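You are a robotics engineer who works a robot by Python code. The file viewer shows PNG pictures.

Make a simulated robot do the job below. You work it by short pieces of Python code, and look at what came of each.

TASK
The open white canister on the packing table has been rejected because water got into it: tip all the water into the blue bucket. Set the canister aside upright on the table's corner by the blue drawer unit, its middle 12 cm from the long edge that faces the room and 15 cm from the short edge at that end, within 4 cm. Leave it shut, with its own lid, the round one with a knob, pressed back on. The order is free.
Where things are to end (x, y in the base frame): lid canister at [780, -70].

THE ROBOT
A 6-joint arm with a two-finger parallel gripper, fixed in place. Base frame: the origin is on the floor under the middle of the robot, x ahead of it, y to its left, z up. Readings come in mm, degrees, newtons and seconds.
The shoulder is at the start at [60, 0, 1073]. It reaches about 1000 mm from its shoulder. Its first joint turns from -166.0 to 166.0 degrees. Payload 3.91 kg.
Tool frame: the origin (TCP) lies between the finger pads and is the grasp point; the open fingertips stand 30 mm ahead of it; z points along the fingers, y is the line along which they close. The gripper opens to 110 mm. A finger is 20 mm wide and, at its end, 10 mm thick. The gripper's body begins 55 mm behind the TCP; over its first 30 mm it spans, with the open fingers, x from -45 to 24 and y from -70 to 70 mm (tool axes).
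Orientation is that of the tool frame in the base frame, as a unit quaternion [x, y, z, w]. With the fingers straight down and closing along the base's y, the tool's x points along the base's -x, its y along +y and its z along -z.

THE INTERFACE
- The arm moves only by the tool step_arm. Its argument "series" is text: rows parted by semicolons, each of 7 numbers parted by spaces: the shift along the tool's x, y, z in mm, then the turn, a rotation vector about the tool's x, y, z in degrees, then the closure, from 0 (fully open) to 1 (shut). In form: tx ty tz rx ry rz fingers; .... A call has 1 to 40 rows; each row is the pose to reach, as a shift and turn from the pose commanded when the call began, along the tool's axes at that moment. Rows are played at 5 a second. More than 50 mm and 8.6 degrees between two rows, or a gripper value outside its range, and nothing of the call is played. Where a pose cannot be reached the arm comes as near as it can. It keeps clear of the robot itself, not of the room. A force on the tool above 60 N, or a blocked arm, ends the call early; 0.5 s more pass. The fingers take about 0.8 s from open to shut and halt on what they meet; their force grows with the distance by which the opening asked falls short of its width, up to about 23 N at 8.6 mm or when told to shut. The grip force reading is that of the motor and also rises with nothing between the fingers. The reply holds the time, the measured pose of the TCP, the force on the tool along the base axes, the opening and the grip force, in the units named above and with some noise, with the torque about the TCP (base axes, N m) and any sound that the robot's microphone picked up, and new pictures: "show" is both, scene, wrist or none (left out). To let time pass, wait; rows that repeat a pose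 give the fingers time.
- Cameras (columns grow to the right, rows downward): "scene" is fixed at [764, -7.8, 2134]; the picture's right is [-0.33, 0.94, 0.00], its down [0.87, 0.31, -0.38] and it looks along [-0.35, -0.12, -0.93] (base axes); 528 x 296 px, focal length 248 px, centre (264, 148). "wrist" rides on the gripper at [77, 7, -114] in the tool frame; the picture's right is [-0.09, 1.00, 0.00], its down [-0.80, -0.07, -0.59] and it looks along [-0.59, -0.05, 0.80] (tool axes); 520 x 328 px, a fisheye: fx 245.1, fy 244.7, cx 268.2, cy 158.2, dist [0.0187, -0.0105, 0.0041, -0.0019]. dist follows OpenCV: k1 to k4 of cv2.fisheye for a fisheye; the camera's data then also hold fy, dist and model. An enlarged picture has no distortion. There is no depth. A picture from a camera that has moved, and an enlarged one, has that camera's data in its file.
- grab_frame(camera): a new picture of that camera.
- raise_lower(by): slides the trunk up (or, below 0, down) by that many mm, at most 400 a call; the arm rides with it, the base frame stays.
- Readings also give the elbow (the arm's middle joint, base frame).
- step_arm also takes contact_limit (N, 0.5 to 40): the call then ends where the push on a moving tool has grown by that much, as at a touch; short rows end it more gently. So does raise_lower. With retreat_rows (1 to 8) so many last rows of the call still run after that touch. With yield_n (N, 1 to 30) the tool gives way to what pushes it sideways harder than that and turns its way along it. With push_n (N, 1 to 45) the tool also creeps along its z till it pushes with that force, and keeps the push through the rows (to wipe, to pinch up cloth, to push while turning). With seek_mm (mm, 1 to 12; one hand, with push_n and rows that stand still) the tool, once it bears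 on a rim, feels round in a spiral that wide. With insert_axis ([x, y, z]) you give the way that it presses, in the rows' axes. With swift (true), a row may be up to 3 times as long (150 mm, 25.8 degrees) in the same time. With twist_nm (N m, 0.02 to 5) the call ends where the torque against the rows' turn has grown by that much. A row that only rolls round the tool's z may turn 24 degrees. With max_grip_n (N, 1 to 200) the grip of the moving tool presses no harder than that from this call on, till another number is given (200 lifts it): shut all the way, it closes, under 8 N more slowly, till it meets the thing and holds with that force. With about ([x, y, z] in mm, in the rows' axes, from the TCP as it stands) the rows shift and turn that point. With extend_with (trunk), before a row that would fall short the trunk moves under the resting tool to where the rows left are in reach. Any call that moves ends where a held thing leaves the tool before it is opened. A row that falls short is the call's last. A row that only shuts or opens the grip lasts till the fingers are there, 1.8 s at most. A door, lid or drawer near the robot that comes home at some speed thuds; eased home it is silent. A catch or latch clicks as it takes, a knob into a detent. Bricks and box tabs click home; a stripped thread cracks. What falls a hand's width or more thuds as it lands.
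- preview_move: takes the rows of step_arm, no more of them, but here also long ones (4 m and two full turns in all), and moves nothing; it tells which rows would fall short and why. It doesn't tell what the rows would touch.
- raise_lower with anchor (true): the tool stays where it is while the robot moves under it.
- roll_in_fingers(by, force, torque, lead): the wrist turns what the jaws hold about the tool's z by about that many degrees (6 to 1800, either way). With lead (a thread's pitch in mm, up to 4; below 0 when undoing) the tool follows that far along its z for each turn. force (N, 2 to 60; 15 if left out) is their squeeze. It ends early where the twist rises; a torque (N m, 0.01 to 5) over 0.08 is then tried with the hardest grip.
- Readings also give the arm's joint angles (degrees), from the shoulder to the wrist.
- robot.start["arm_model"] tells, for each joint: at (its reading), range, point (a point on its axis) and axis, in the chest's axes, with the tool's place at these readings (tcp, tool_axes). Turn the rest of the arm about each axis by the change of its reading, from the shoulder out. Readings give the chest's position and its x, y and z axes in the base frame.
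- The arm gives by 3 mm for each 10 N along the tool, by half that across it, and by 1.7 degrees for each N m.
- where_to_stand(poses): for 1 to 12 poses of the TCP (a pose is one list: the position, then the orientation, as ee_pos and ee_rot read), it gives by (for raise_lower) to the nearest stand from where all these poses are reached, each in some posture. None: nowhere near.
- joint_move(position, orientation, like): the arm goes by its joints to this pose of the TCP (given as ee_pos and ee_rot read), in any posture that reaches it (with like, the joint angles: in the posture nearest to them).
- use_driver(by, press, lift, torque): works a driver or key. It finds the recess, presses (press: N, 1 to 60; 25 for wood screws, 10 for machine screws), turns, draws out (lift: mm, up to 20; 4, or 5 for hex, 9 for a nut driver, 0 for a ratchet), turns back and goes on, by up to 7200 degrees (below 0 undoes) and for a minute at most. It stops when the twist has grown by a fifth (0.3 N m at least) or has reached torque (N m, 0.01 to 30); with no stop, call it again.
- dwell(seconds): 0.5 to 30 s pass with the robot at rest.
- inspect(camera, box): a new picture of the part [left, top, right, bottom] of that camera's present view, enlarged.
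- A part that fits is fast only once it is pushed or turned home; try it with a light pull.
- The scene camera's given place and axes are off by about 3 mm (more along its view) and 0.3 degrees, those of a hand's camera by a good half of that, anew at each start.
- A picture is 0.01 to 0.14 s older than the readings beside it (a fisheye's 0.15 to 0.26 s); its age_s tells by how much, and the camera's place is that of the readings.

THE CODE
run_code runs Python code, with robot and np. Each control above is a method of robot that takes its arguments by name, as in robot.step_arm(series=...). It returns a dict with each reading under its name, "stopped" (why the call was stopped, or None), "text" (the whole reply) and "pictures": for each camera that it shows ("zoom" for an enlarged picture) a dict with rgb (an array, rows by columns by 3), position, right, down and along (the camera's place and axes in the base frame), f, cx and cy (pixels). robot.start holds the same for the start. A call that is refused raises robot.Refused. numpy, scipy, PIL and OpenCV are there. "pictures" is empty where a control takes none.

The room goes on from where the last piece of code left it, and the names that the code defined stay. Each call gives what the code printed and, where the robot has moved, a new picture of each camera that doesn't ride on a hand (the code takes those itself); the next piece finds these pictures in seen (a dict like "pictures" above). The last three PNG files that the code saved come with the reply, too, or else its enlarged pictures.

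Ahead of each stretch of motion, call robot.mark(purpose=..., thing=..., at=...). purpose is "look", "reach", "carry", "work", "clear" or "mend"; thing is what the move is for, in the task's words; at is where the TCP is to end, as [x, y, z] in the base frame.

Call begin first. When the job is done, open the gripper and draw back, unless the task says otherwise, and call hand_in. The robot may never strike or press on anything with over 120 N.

Request:
begin()

```text
The code runs in /workdir/runs/start0.
time_s: 0.0
ee_pos: [249.1, -258.4, 1396.1]
ee_rot: [0.0, 1.0, 0.0, 0.0]
wrist_force: [1.1, -0.5, -0.1]
wrist_torque: [-0.01, 0.03, -0.01]
grip_width: 110.2
grip_force: 0.0
joint angles: [42.0, 1.7, 0.0, 64.9, 0.0, 113.4, -42.0]
elbow: [30.2, 25.7, 1505.2]
trunk travel left (down, up): [-488.0, 52.0]
chest position: [0.1, -0.7, 1071.3]
chest axes: [[1.0, 0.0, 0.0001], [0.0, 1.0, 0.0005], [-0.0001, -0.0005, 1.0]]
at 0 s; pictures: scene
```

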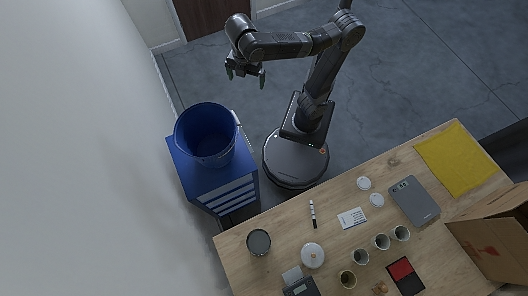

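```python
print(robot.start.keys())
print(robot.start['arm_model'])
p=robot.start['pictures']['scene']
print({k:v for k,v in p.items() if k!='rgb'})
from PIL import Image
Image.fromarray(p['rgb']).resize((1584,888),Image.LANCZOS).save('s.png')
z=robot.inspect(camera='scene',box=[220,200,350,296])['pictures']['zoom']
print({k:v for k,v in z.items() if k!='rgb'}, z['rgb'].shape)
Image.fromarray(z['rgb']).save('z1.png')
w=robot.grab_frame(camera='wrist')['pictures']['wrist']
print({k:v for k,v in w.items() if k!='rgb'}, w['rgb'].shape)
Image.fromarray(w['rgb']).resize((1040,656),Image.LANCZOS).save('w.png')
```

```text
dict_keys(['stopped', 'text', 'time_s', 'ee_pos', 'ee_rot', 'wrist_force', 'wrist_torque', 'grip_width', 'grip_force', 'joint angles', 'elbow', 'trunk travel left (down, up)', 'chest position', 'chest axes', 'pictures', 'arm_model'])
{'at': [42.0, 1.68, 0.0, 64.91, 0.0, 113.4, -41.96], 'range': [[-164.0, 164.0], [-84.0, 118.0], [0.0, 0.0], [2.0, 152.0], [-164.0, 164.0], [-115.0, 115.0], [-172.0, 172.0]], 'point': [[60.1, 0.4, -179.9], [60.1, 0.5, 0.1], [62.9, -2.0, 129.1], [32.4, 25.7, 431.4], [125.7, -58.3, 431.3], [249.1, -256.9, 528.6], [249.1, -257.0, 458.6]], 'axis': [[-0.0001, -0.0005, -1.0], [0.6691, 0.7432, -0.0004], [0.0, 0.0, 0.0], [0.6691, 0.7432, -0.0004], [0.682, -0.6138, 0.3976], [0.6691, 0.7432, -0.0004], [0.0, -0.0005, -1.0]], 'slides': [False, False, False, False, False, False, False], 'tcp': [249.1, -257.1, 323.6], 'tool_axes': [[-1.0, 0.0006, 0.0], [0.0006, 1.0, -0.0005], [0.0, -0.0005, -1.0]]}
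{'position': array([ 764. ,   -7.8, 2134. ]), 'right': array([-0.3312,  0.9436,  0.    ]), 'down': array([ 0.8745,  0.3069, -0.3755]), 'along': array([-0.3543, -0.1244, -0.9268]), 'f': 247.6, 'cx': 264.0, 'cy': 148.0, 'age_s': 0.105}
{'position': array([ 764. ,   -7.8, 2134. ]), 'right': array([-0.3312,  0.9436,  0.    ]), 'down': array([ 0.8745,  0.3069, -0.3755]), 'along': array([-0.3543, -0.1244, -0.9268]), 'f': 763.5, 'cx': 199.2, 'cy': -160.3, 'age_s': 0.105} (296, 528, 3)
{'position': array([ 171.9, -251.1, 1509.9]), 'right': array([0.0884, 0.9961, 0.001 ]), 'down': array([ 0.8009, -0.0717,  0.5946]), 'along': array([ 0.5923, -0.0518, -0.8041]), 'f': 245.1, 'cx': 268.2, 'cy': 158.2, 'fy': 244.7, 'dist': array([ 0.0187, -0.0105,  0.0041, -0.0019]), 'model': 'fisheye', 'age_s': 0.215} (328, 520, 3)
at 0 s; pictures: s.png, z1.png, w.png
```

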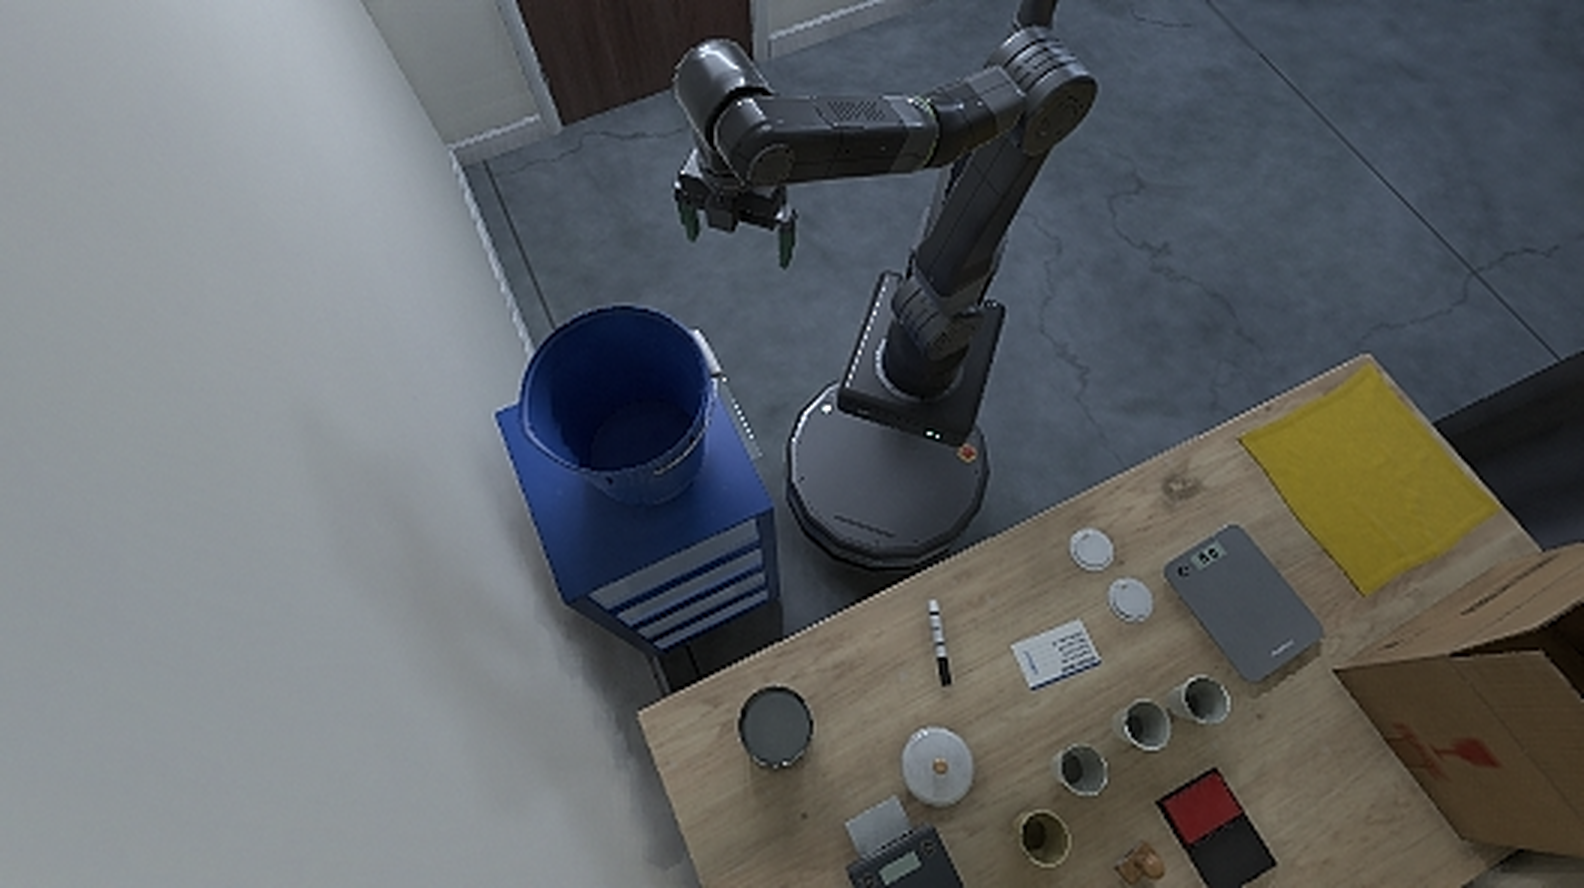

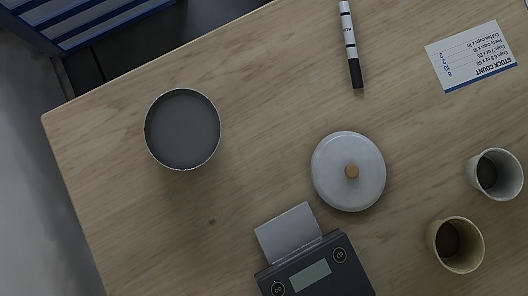

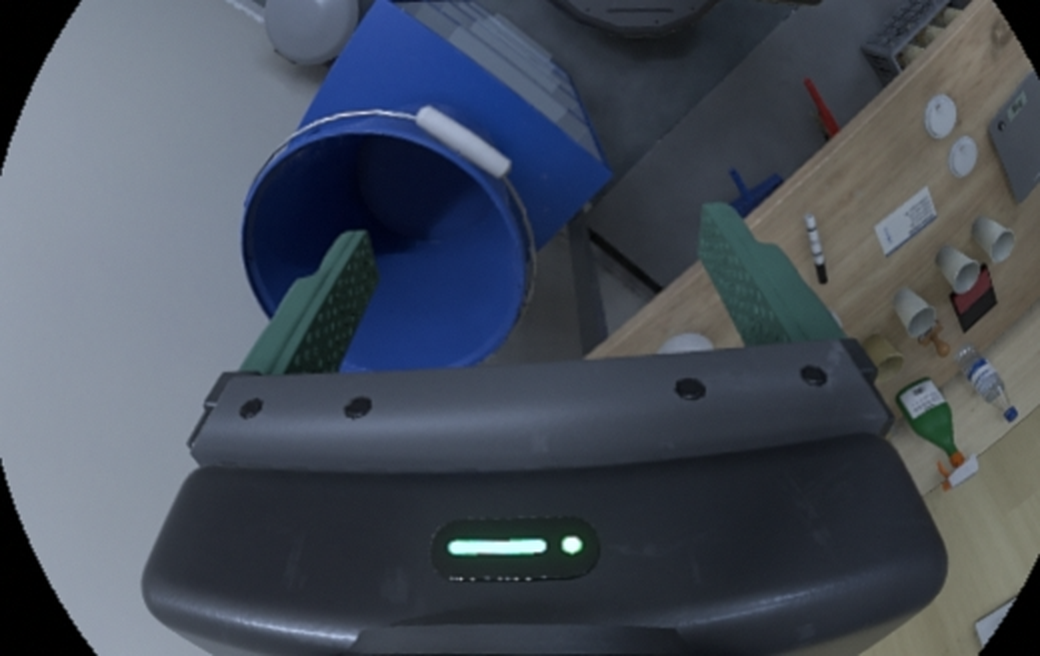

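```python
def zoom(cam,box,name,scale=2):
    z=robot.inspect(camera=cam,box=box)['pictures']['zoom']
    im=Image.fromarray(z['rgb']); im=im.resize((im.width*scale,im.height*scale),Image.LANCZOS); im.save(name)
    return z
zc=zoom('scene',[225,218,313,268],'zc.png',3)
zl=zoom('scene',[272,232,360,282],'zl.png',3)
zw=zoom('wrist',[280,110,460,220],'zw.png',3)
for z in (zc,zl,zw): print({k:v for k,v in z.items() if k!='rgb'}, z['rgb'].shape)
```

```text
{'position': array([ 764. ,   -7.8, 2134. ]), 'right': array([-0.3312,  0.9436,  0.    ]), 'down': array([ 0.8745,  0.3069, -0.3755]), 'along': array([-0.3543, -0.1244, -0.9268]), 'f': 1465.9, 'cx': 234.4, 'cy': -414.4, 'age_s': 0.105} (296, 528, 3)
{'position': array([ 764. ,   -7.8, 2134. ]), 'right': array([-0.3312,  0.9436,  0.    ]), 'down': array([ 0.8745,  0.3069, -0.3755]), 'along': array([-0.3543, -0.1244, -0.9268]), 'f': 1465.9, 'cx': -43.8, 'cy': -497.3, 'age_s': 0.105} (296, 528, 3)
{'position': array([ 171.9, -251.1, 1509.9]), 'right': array([0.0884, 0.9961, 0.001 ]), 'down': array([ 0.8009, -0.0717,  0.5946]), 'along': array([ 0.5923, -0.0518, -0.8041]), 'f': 540.3, 'cx': -26.3, 'cy': 239.7, 'age_s': 0.215} (520, 520, 3)
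at 0 s; pictures: zc.png, zl.png, zw.png
```

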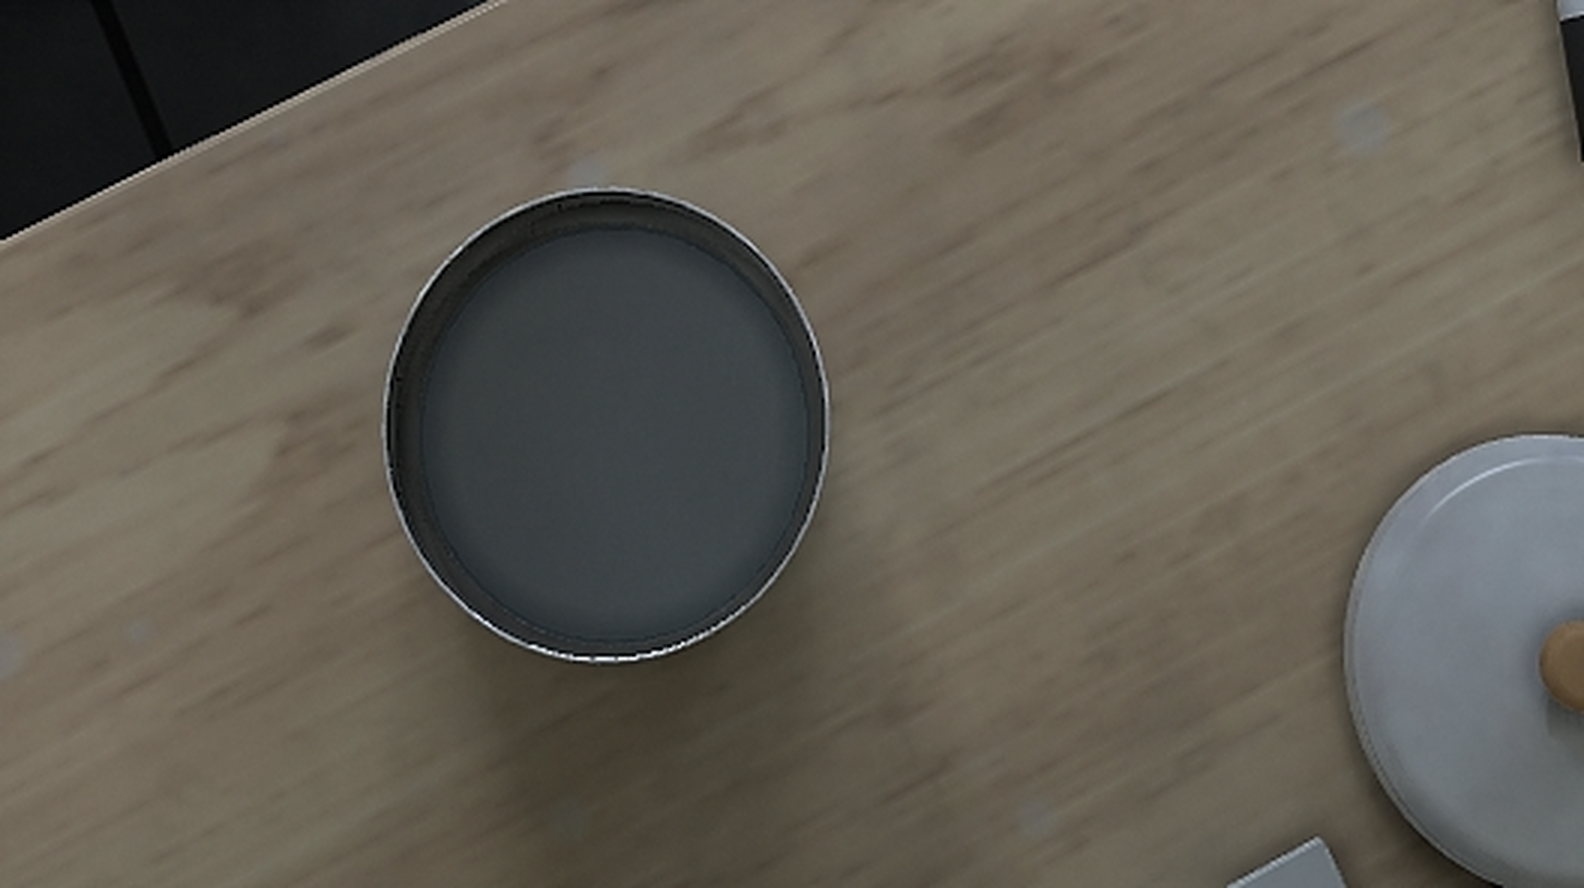

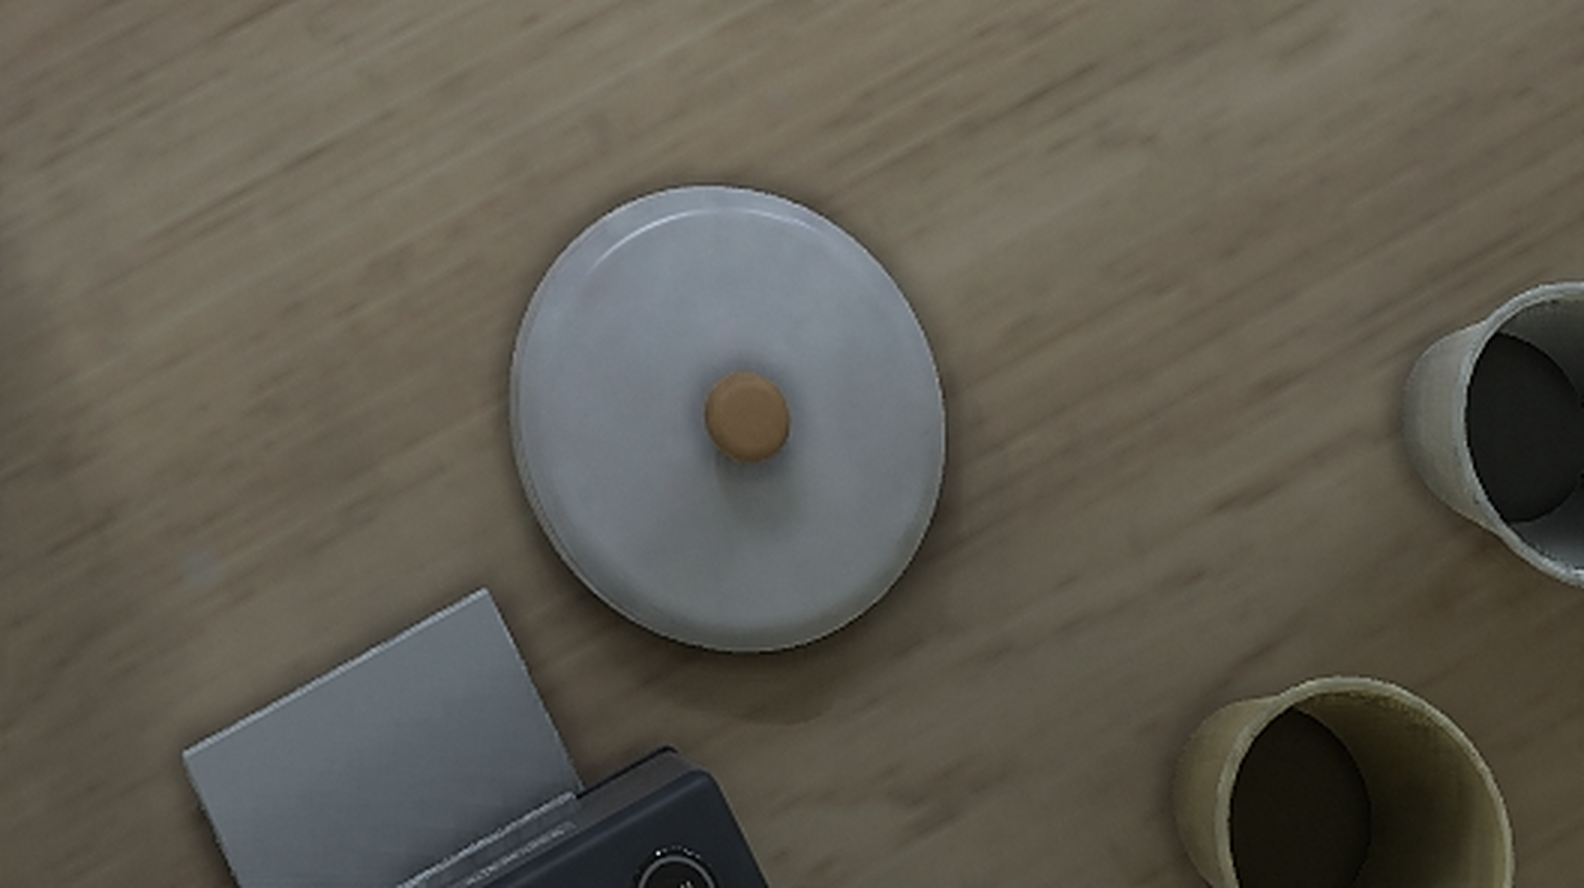

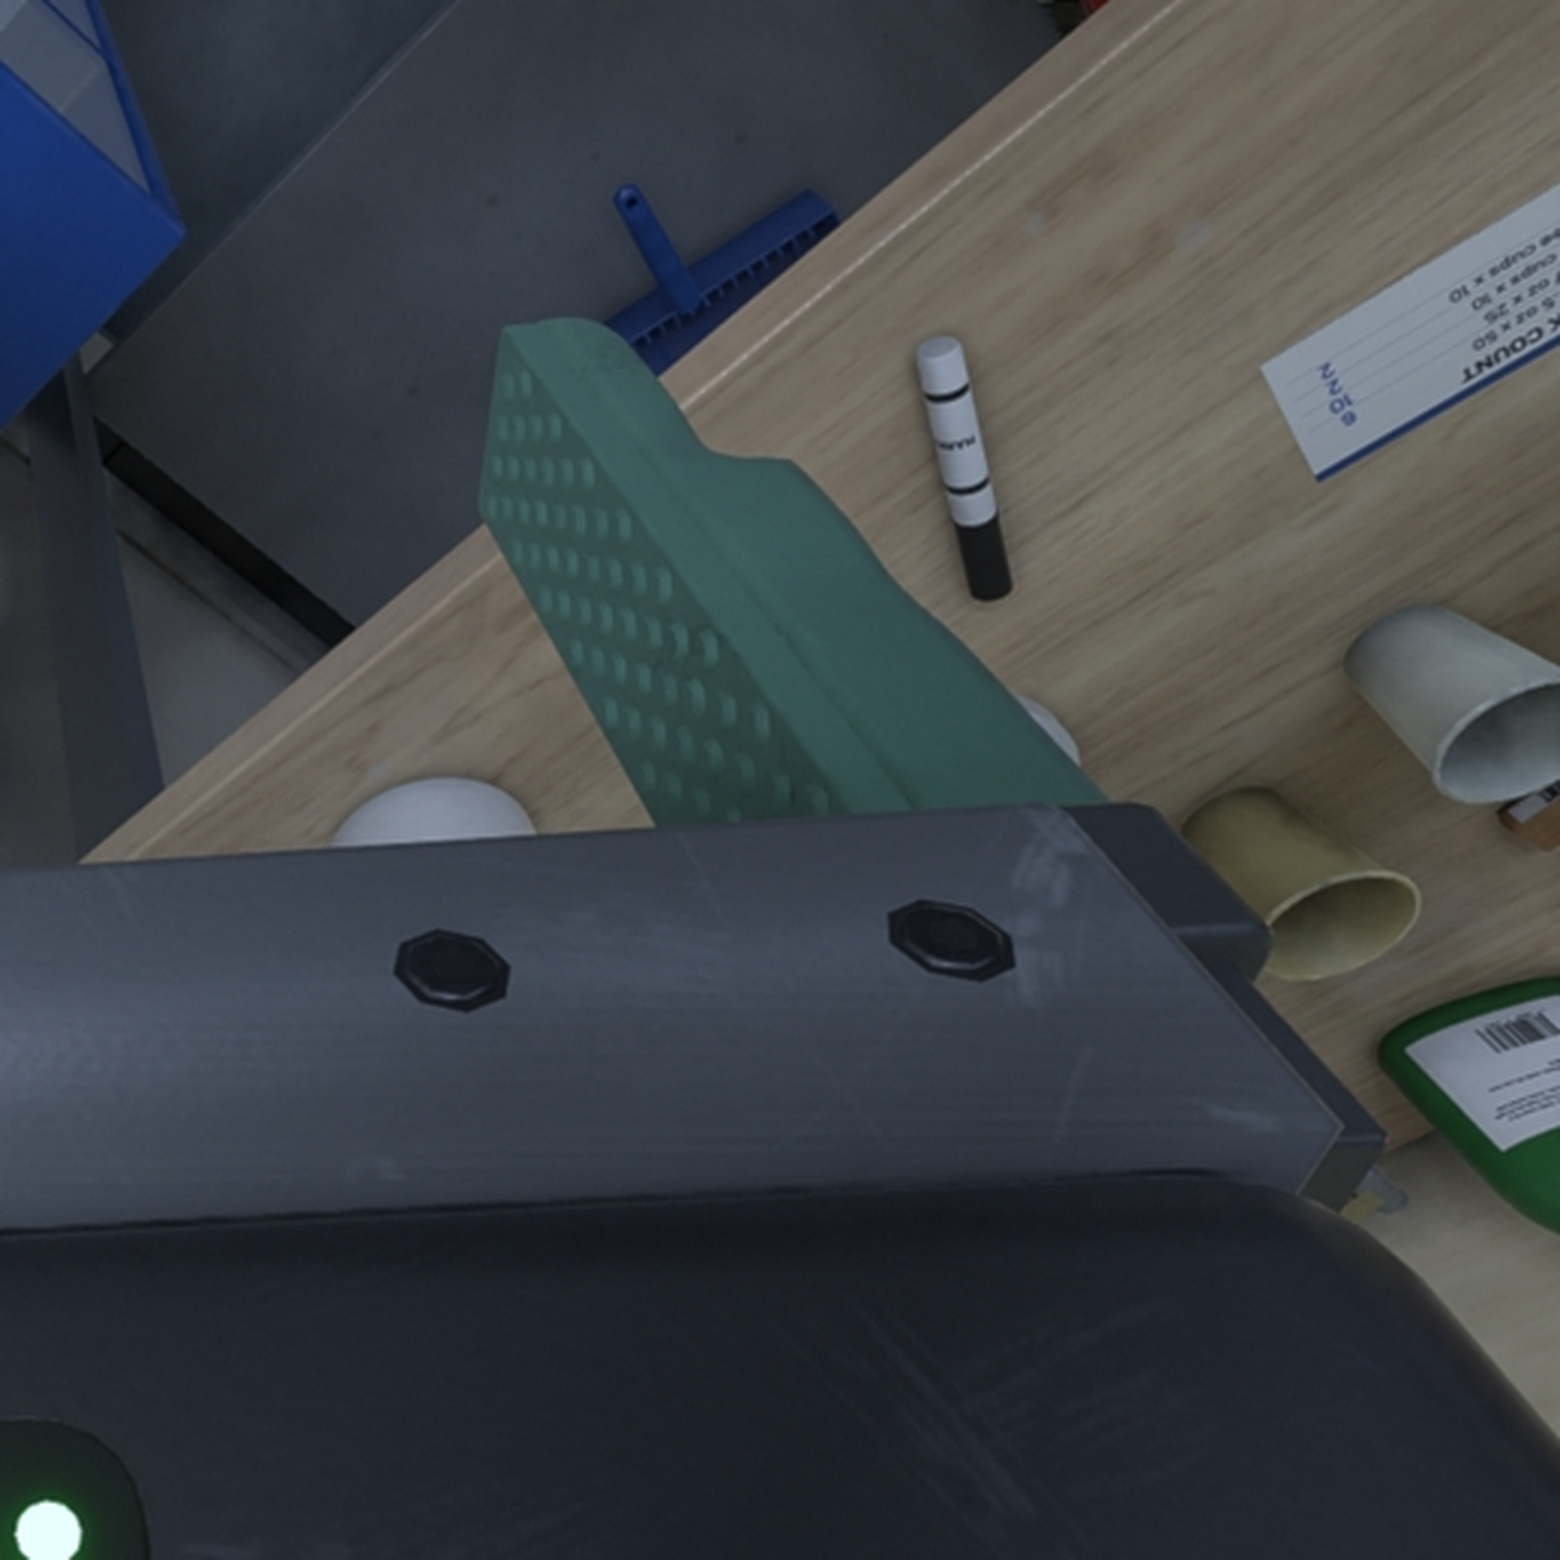

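```python
zs=zoom('scene',[300,190,388,240],'zs.png',3)
zw2=zoom('wrist',[395,80,485,150],'zw2.png',3)
zb=zoom('scene',[150,90,290,180],'zb.png',3)
for z in (zs,zw2,zb): print({k:v for k,v in z.items() if k!='rgb'}, z['rgb'].shape)
```

```text
{'position': array([ 764. ,   -7.8, 2134. ]), 'right': array([-0.3312,  0.9436,  0.    ]), 'down': array([ 0.8745,  0.3069, -0.3755]), 'along': array([-0.3543, -0.1244, -0.9268]), 'f': 1465.9, 'cx': -209.6, 'cy': -248.6, 'age_s': 0.105} (296, 528, 3)
{'position': array([ 171.9, -251.1, 1509.9]), 'right': array([0.0884, 0.9961, 0.001 ]), 'down': array([ 0.8009, -0.0717,  0.5946]), 'along': array([ 0.5923, -0.0518, -0.8041]), 'f': 745.0, 'cx': -422.3, 'cy': 443.7, 'age_s': 0.215} (520, 520, 3)
{'position': array([ 764. ,   -7.8, 2134. ]), 'right': array([-0.3312,  0.9436,  0.    ]), 'down': array([ 0.8745,  0.3069, -0.3755]), 'along': array([-0.3543, -0.1244, -0.9268]), 'f': 814.4, 'cx': 408.7, 'cy': 190.8, 'age_s': 0.105} (296, 528, 3)
at 0 s; pictures: zs.png, zw2.png, zb.png
```

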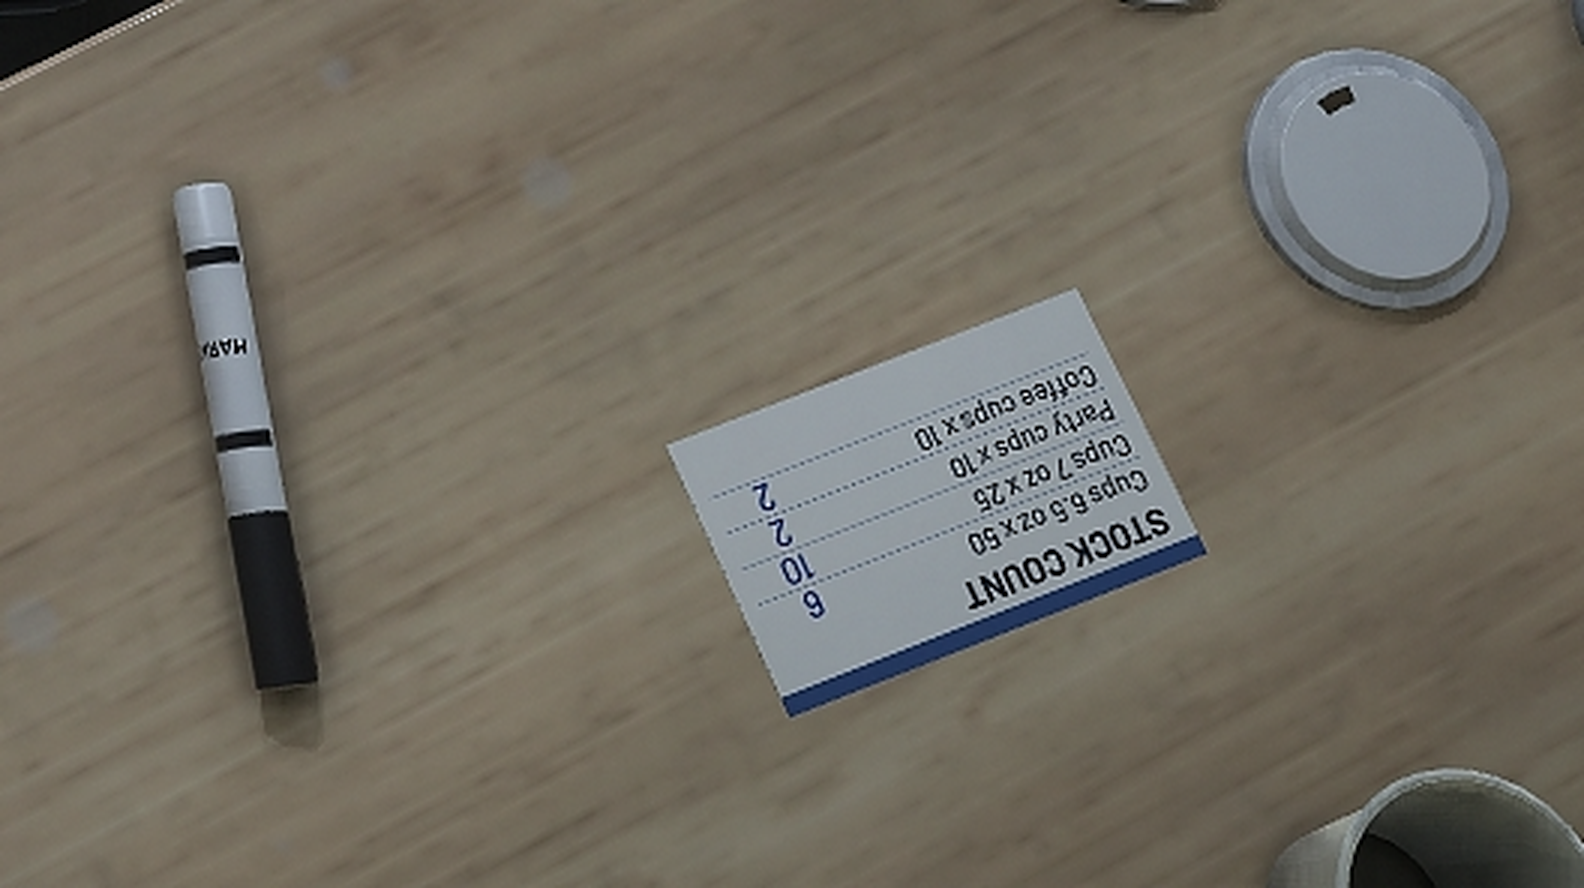

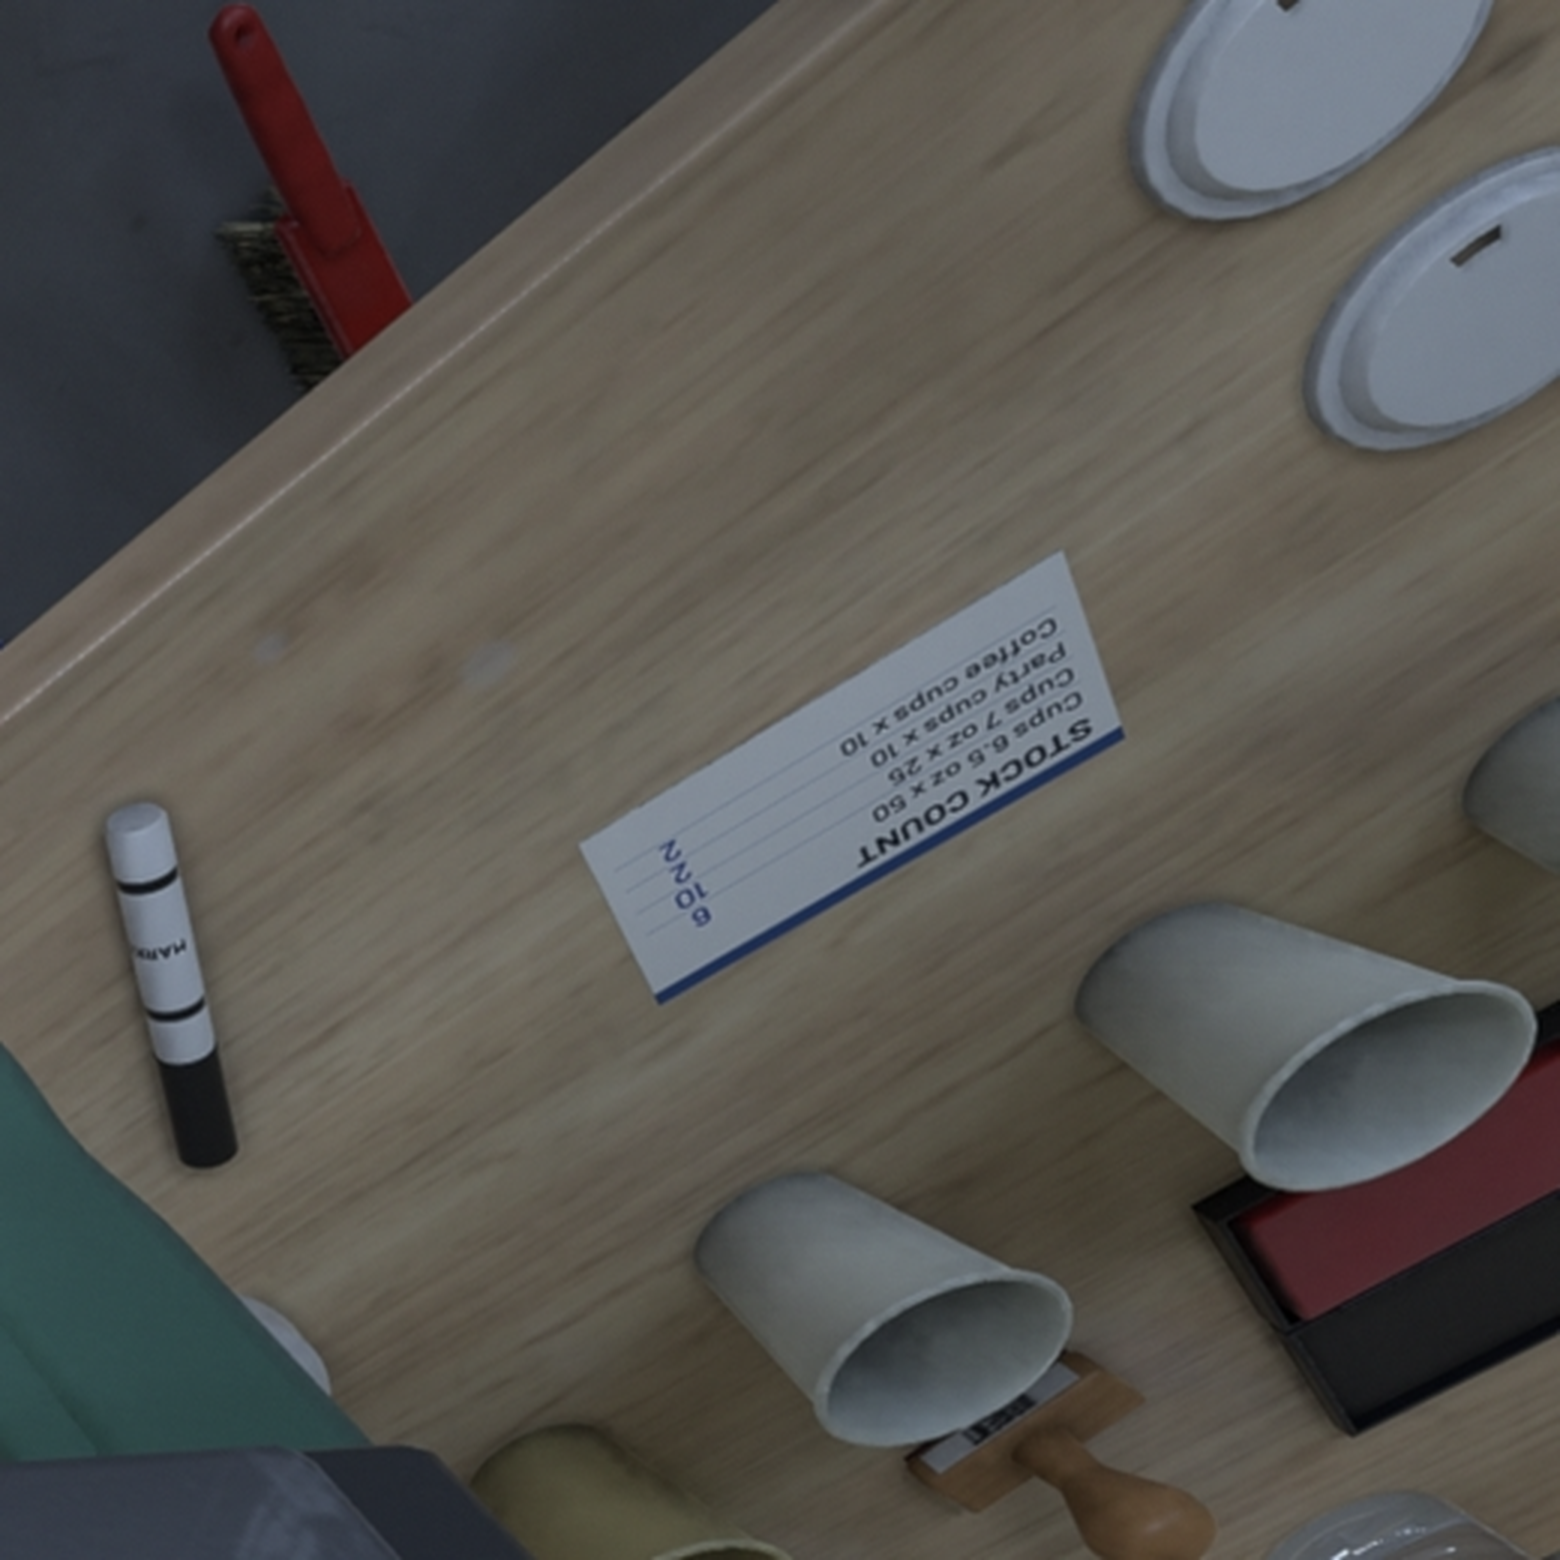

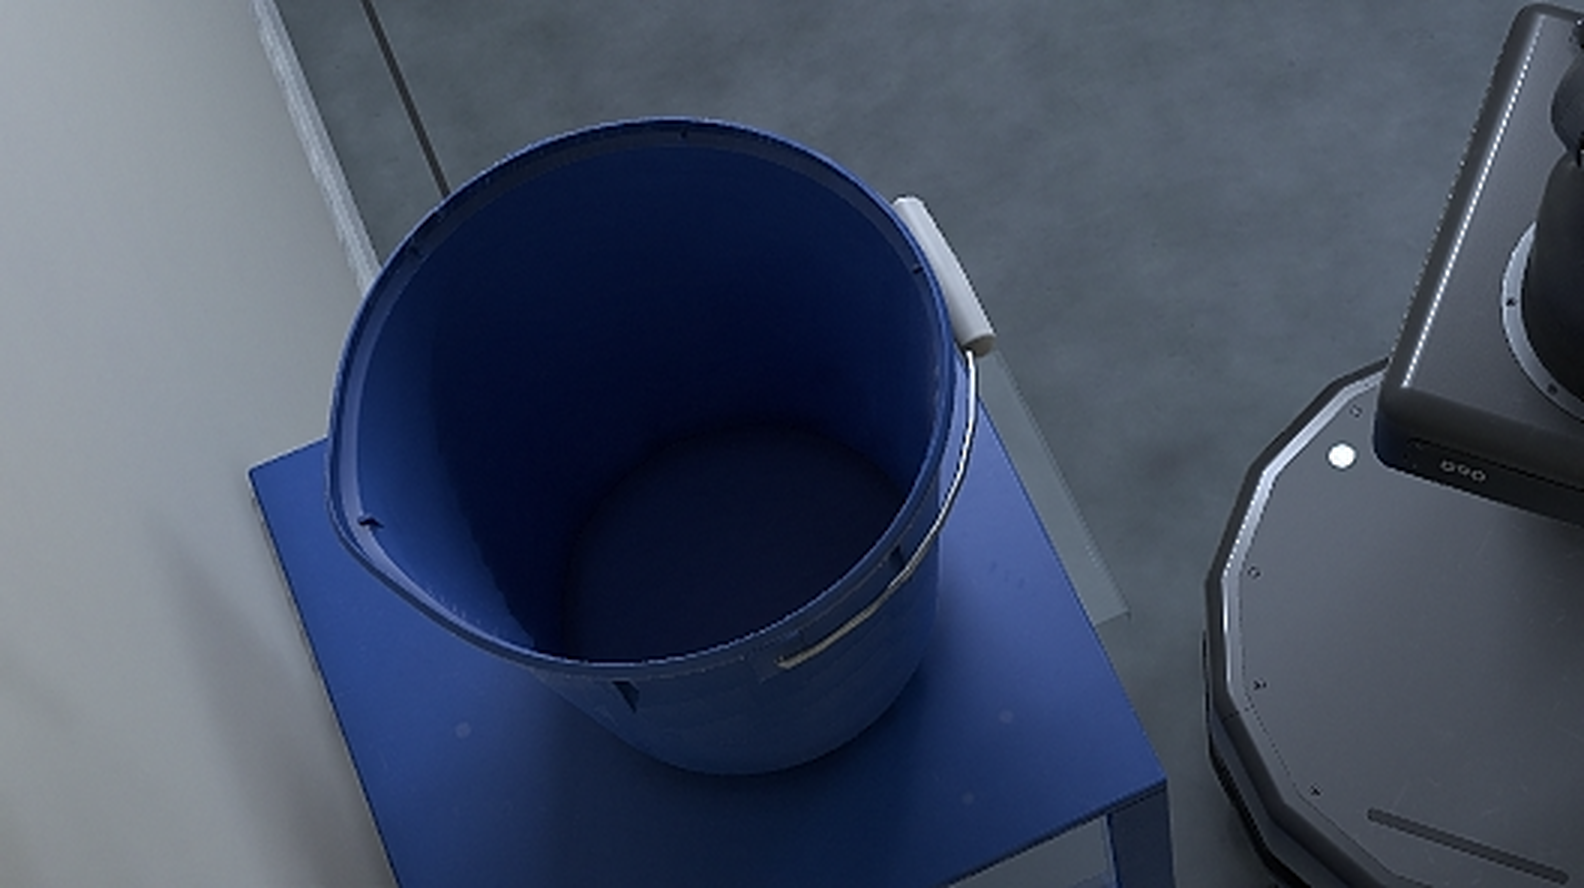

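```python
import cv2
from scipy.spatial.transform import Rotation as Rot, Slerp
from scipy.optimize import least_squares
def ray(c,u,v,s=1):
    u=u/s; v=v/s
    if c.get('model')=='fisheye':
        K=np.array([[c['f'],0,c['cx']],[0,c['fy'],c['cy']],[0,0,1.]])
        x,y=cv2.fisheye.undistortPoints(np.array([[[u,v]]],float),K,np.array(c['dist'],float))[0,0]
    else:
        x=(u-c['cx'])/c['f']; y=(v-c['cy'])/c['f']
    d=c['along']+x*c['right']+y*c['down']
    return np.array(c['position'],float), d/np.linalg.norm(d)
def onz(c,u,v,z,s=1):
    o,d=ray(c,u,v,s); return o+d*(z-o[2])/d[2]
def tri(rs):
    A=np.zeros((3,3));b=np.zeros(3)
    for o,d in rs:
        M=np.eye(3)-np.outer(d,d);A+=M;b+=M@o
    p=np.linalg.solve(A,b)
    return p,[float(np.linalg.norm(np.cross(p-o,d))) for o,d in rs]
def proj(c,P,s=1):
    P=np.atleast_2d(P)-c['position']
    x=P@c['right'];y=P@c['down'];z=P@c['along']
    if c.get('model')=='fisheye':
        r=np.hypot(x,y);th=np.arctan2(r,z);k=c['dist']
        td=th*(1+k[0]*th**2+k[1]*th**4+k[2]*th**6+k[3]*th**8)
        return np.c_[c['cx']+c['f']*td*x/r,c['cy']+c['fy']*td*y/r]*s
    return np.c_[c['cx']+c['f']*x/z,c['cy']+c['f']*y/z]*s
np.set_printoptions(precision=1,suppress=True)
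for a,b in [((667,445),(579,845)),((1077,288),(1062,550)),((1208,552),(1126,738)),((790,718),(659,1005)),((547,183),(488,664)),((337,73),(270,648))]:
    print(tri([ray(zs,*a,3),ray(zw2,*b,3)]))
print('drawer corner',tri([ray(zb,1166,779,3),ray(zw,185,234,3)]))
zw3=zoom('wrist',[110,30,290,195],'zw3.png',3)
print({k:v for k,v in zw3.items() if k!='rgb'})
```

```text
(array([502.6, 279.9, 881.3]), [0.8442917624819107, 0.8442917624819439])
(array([422.8, 378.5, 881.6]), [1.0501735223792237, 1.050173522379375])
(array([481.7, 426.2, 881.4]), [1.1279048215891414, 1.1279048215890677])
(array([561.8, 327.9, 880.2]), [0.8779276025128046, 0.8779276025128352])
(array([442.8, 231.8, 880.6]), [0.5956164873284576, 0.5956164873284763])
(array([432.3, 167.7, 881. ]), [0.6152524011218702, 0.615252401121887])
drawer corner (array([ 407.6, -166.7,  879.5]), [0.3038051960755335, 0.30380519607541184])
{'position': array([ 171.9, -251.1, 1509.9]), 'right': array([0.1, 1. , 0. ]), 'down': array([ 0.8, -0.1,  0.6]), 'along': array([ 0.6, -0.1, -0.8]), 'f': 554.9, 'cx': 465.6, 'cy': 400.1, 'age_s': 0.215}
at 0 s; pictures: zw3.png
```

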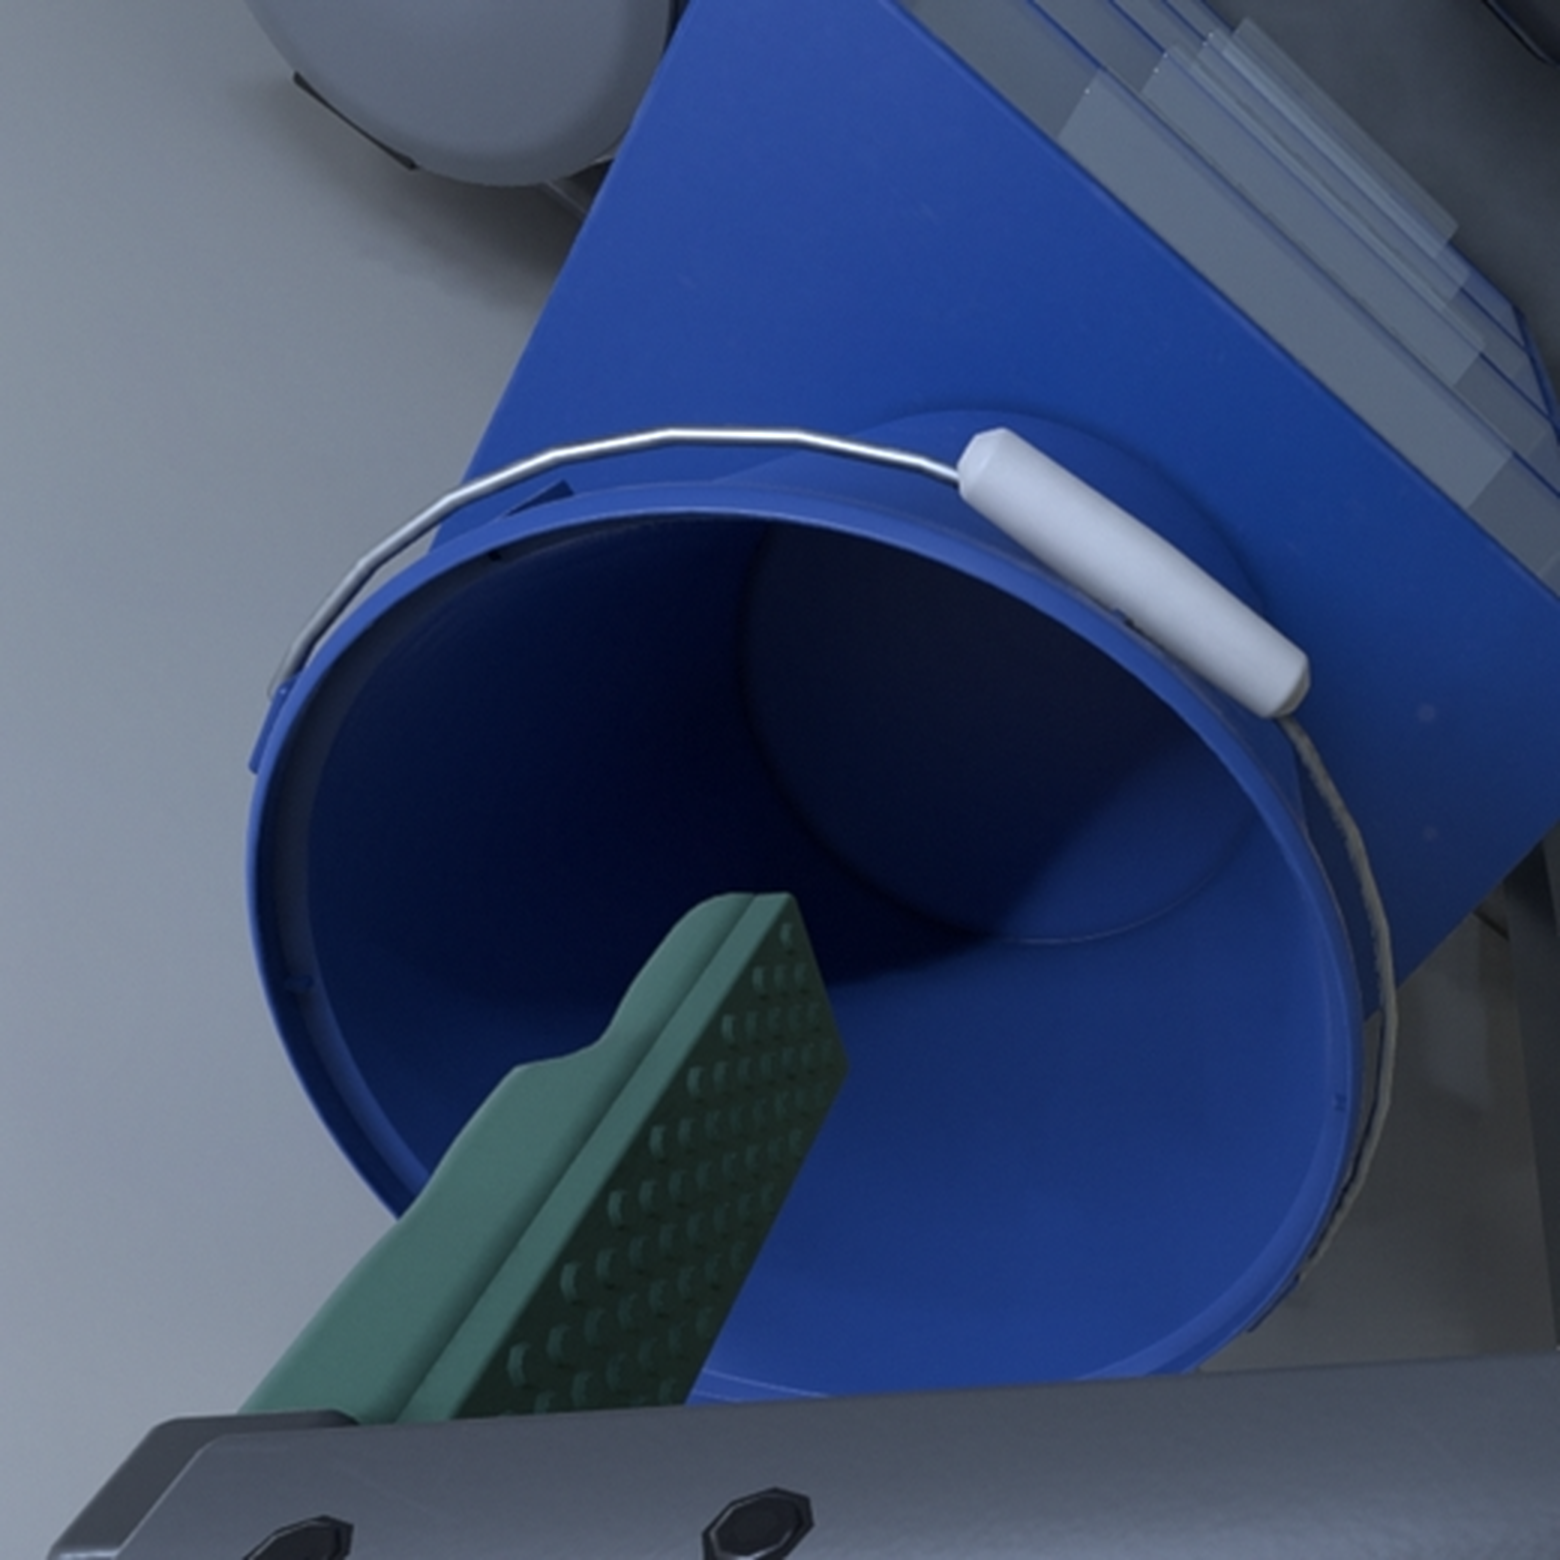

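```python
def fitc(P):
    P=np.array(P)[:,:2]
    r=least_squares(lambda q:np.hypot(*(P-q[:2]).T)-q[2],[*P.mean(0),50]); return r.x, np.abs(r.fun).max()
bs=[(670,120),(520,155),(420,230),(800,148),(890,208),(945,310),(950,400),(920,490),(860,575),(760,637),(640,665),(540,660)]
bw=[(256,880),(275,760),(340,645),(450,565),(600,515),(750,508),(900,540),(1050,605),(1200,715),(1300,860),(1350,1000),(1350,1150),(1290,1275),(1200,1355)]
for z in range(1100,1200,10):
    print(z,fitc([onz(zb,*q,z,3) for q in bs]),fitc([onz(zw3,*q,z,3) for q in bw]))
cr=[(384,425),(605,186),(830,420),(610,662),(450,255),(765,255),(762,592),(448,592)]
for z in range(880,1100,20):
    print(z,fitc([onz(zc,*q,z,3) for q in cr]))
lr=[(510,400),(715,184),(946,430),(745,653),(570,245),(870,255),(885,590),(580,580)]
for z in (880,890,900): print('lid',z,fitc([onz(zl,*q,z,3) for q in lr]))
for z in (890,900,910,920,930,940): print('knob',z,onz(zl,748,417,z,3), np.linalg.norm(onz(zl,706,417,z,3)-onz(zl,790,417,z,3)))
print('can base',[onz(zw,*q,880,3) for q in [(332,843),(360,806),(400,784),(445,777),(490,787),(520,808),(537,832)]])
print(fitc([onz(zw,*q,880,3) for q in [(360,806),(400,784),(445,777),(490,787),(520,808)]]))
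print('corner',onz(p,213,237.5,880),onz(p,456,118,880),onz(p,234,296,880))
print('drawer',onz(zb,248,471,880,3),onz(zb,397,886,880,3))
```

```text
1100 (array([ 367.3, -436.2,  143.5]), np.float64(1.0914969890308726)) (array([ 409.3, -436.5,  152.2]), np.float64(1.4133589164305818))
1110 (array([ 371.1, -432.1,  142.1]), np.float64(1.08094092544178)) (array([ 403.5, -432. ,  148.5]), np.float64(1.378878338191214))
1120 (array([ 374.9, -428. ,  140.7]), np.float64(1.070384862323266)) (array([ 397.7, -427.5,  144.8]), np.float64(1.3443977590827672))
1130 (array([ 378.8, -423.8,  139.3]), np.float64(1.0598287973819822)) (array([ 391.9, -422.9,  141.1]), np.float64(1.3099171816856483))
1140 (array([ 382.6, -419.7,  137.9]), np.float64(1.049272733973396)) (array([ 386.2, -418.4,  137.4]), np.float64(1.2754366025620527))
1150 (array([ 386.4, -415.5,  136.5]), np.float64(1.038716670345508)) (array([ 380.4, -413.9,  133.6]), np.float64(1.2409560251538778))
1160 (array([ 390.3, -411.4,  135.1]), np.float64(1.0281606067520102)) (array([ 374.6, -409.4,  129.9]), np.float64(1.2064754454149522))
1170 (array([ 394.1, -407.2,  133.7]), np.float64(1.0176045434330945)) (array([ 368.8, -404.9,  126.2]), np.float64(1.1719948656771066))
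1180 (array([ 398. , -403.1,  132.4]), np.float64(1.0070484799177564)) (array([ 363. , -400.3,  122.5]), np.float64(1.137514288071003))
1190 (array([ 401.8, -398.9,  131. ]), np.float64(0.9964924154493815)) (array([ 357.2, -395.8,  118.8]), np.float64(1.1030337088312905))
880 (array([744.7, -42. ,  59.4]), np.float64(0.16740411093209673))
900 (array([745. , -41.4,  58.5]), np.float64(0.16473418842445398))
920 (array([745.3, -40.9,  57.5]), np.float64(0.16206426642954597))
940 (array([745.6, -40.3,  56.6]), np.float64(0.1593943444018251))
960 (array([745.9, -39.8,  55.6]), np.float64(0.1567244224424087))
980 (array([746.2, -39.2,  54.7]), np.float64(0.15405450051724046))
1000 (array([746.5, -38.7,  53.7]), np.float64(0.15138457782479975))
1020 (array([746.8, -38.1,  52.8]), np.float64(0.14871465614432822))
1040 (array([747.1, -37.6,  51.8]), np.float64(0.14604473385579553))
1060 (array([747.4, -37.1,  50.9]), np.float64(0.14337481157065213))
1080 (array([747.8, -36.5,  49.9]), np.float64(0.14070489050580903))
lid 880 (array([718.1, 214.1,  56.5]), np.float64(0.6320467234943763))
lid 890 (array([718.5, 212.3,  56. ]), np.float64(0.6270064782099567))
lid 900 (array([718.8, 210.5,  55.6]), np.float64(0.6219662335909959))
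knob 890 [717.3 217.7 890. ] 21.804514566162734
knob 900 [717.6 215.8 900. ] 21.62923711788167
knob 910 [718. 214. 910.] 21.453959669600625
knob 920 [718.4 212.2 920. ] 21.27868222131957
knob 930 [718.8 210.4 930. ] 21.103404773038555
knob 940 [719.1 208.6 940. ] 20.928127324757487
can base [array([733.3, -88.9, 880. ]), array([709.8, -76.4, 880. ]), array([697.2, -57.6, 880. ]), array([694.7, -35.7, 880. ]), array([703.2, -12.7, 880. ]), array([718.3,   4. , 880. ]), array([735.2,  14.7, 880. ])]
(array([746.9, -40.1,  52.2]), np.float64(0.6286252249863011))
corner [ 799.4 -253.1  880. ] [-256.3  803.4  880. ] [991.2 -68.  880. ]
drawer [ 408.9 -716.4  880. ] [ 597.2 -529.   880. ]
at 0 s; pictures: none, as the robot has not moved
```

```python
zw4=zoom('wrist',[312,140,372,200],'zw4.png',2)
print({k:v for k,v in zw4.items() if k!='rgb'})
acc=[]
for i in range(6):
    z=robot.inspect(camera='scene',box=[232,226,286,257])['pictures']['zoom']; acc.append(z['rgb'].astype(float))
zc2=z
m=np.mean(acc,0)
Image.fromarray((255*np.clip(m/160,0,1)**0.7).astype(np.uint8)).resize((1584,888),Image.LANCZOS).save('zc2.png')
print({k:v for k,v in z.items() if k!='rgb'})
```

```text
{'position': array([ 171.9, -251.1, 1509.9]), 'right': array([0.1, 1. , 0. ]), 'down': array([ 0.8, -0.1,  0.6]), 'along': array([ 0.6, -0.1, -0.8]), 'f': 1902.5, 'cx': -344.2, 'cy': 160.8, 'age_s': 0.215}
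{'position': array([ 764. ,   -7.8, 2134. ]), 'right': array([-0.3,  0.9,  0. ]), 'down': array([ 0.9,  0.3, -0.4]), 'along': array([-0.4, -0.1, -0.9]), 'f': 2364.3, 'cx': 311.7, 'cy': -744.8, 'age_s': 0.105}
at 0 s; pictures: zw4.png, zc2.png
```

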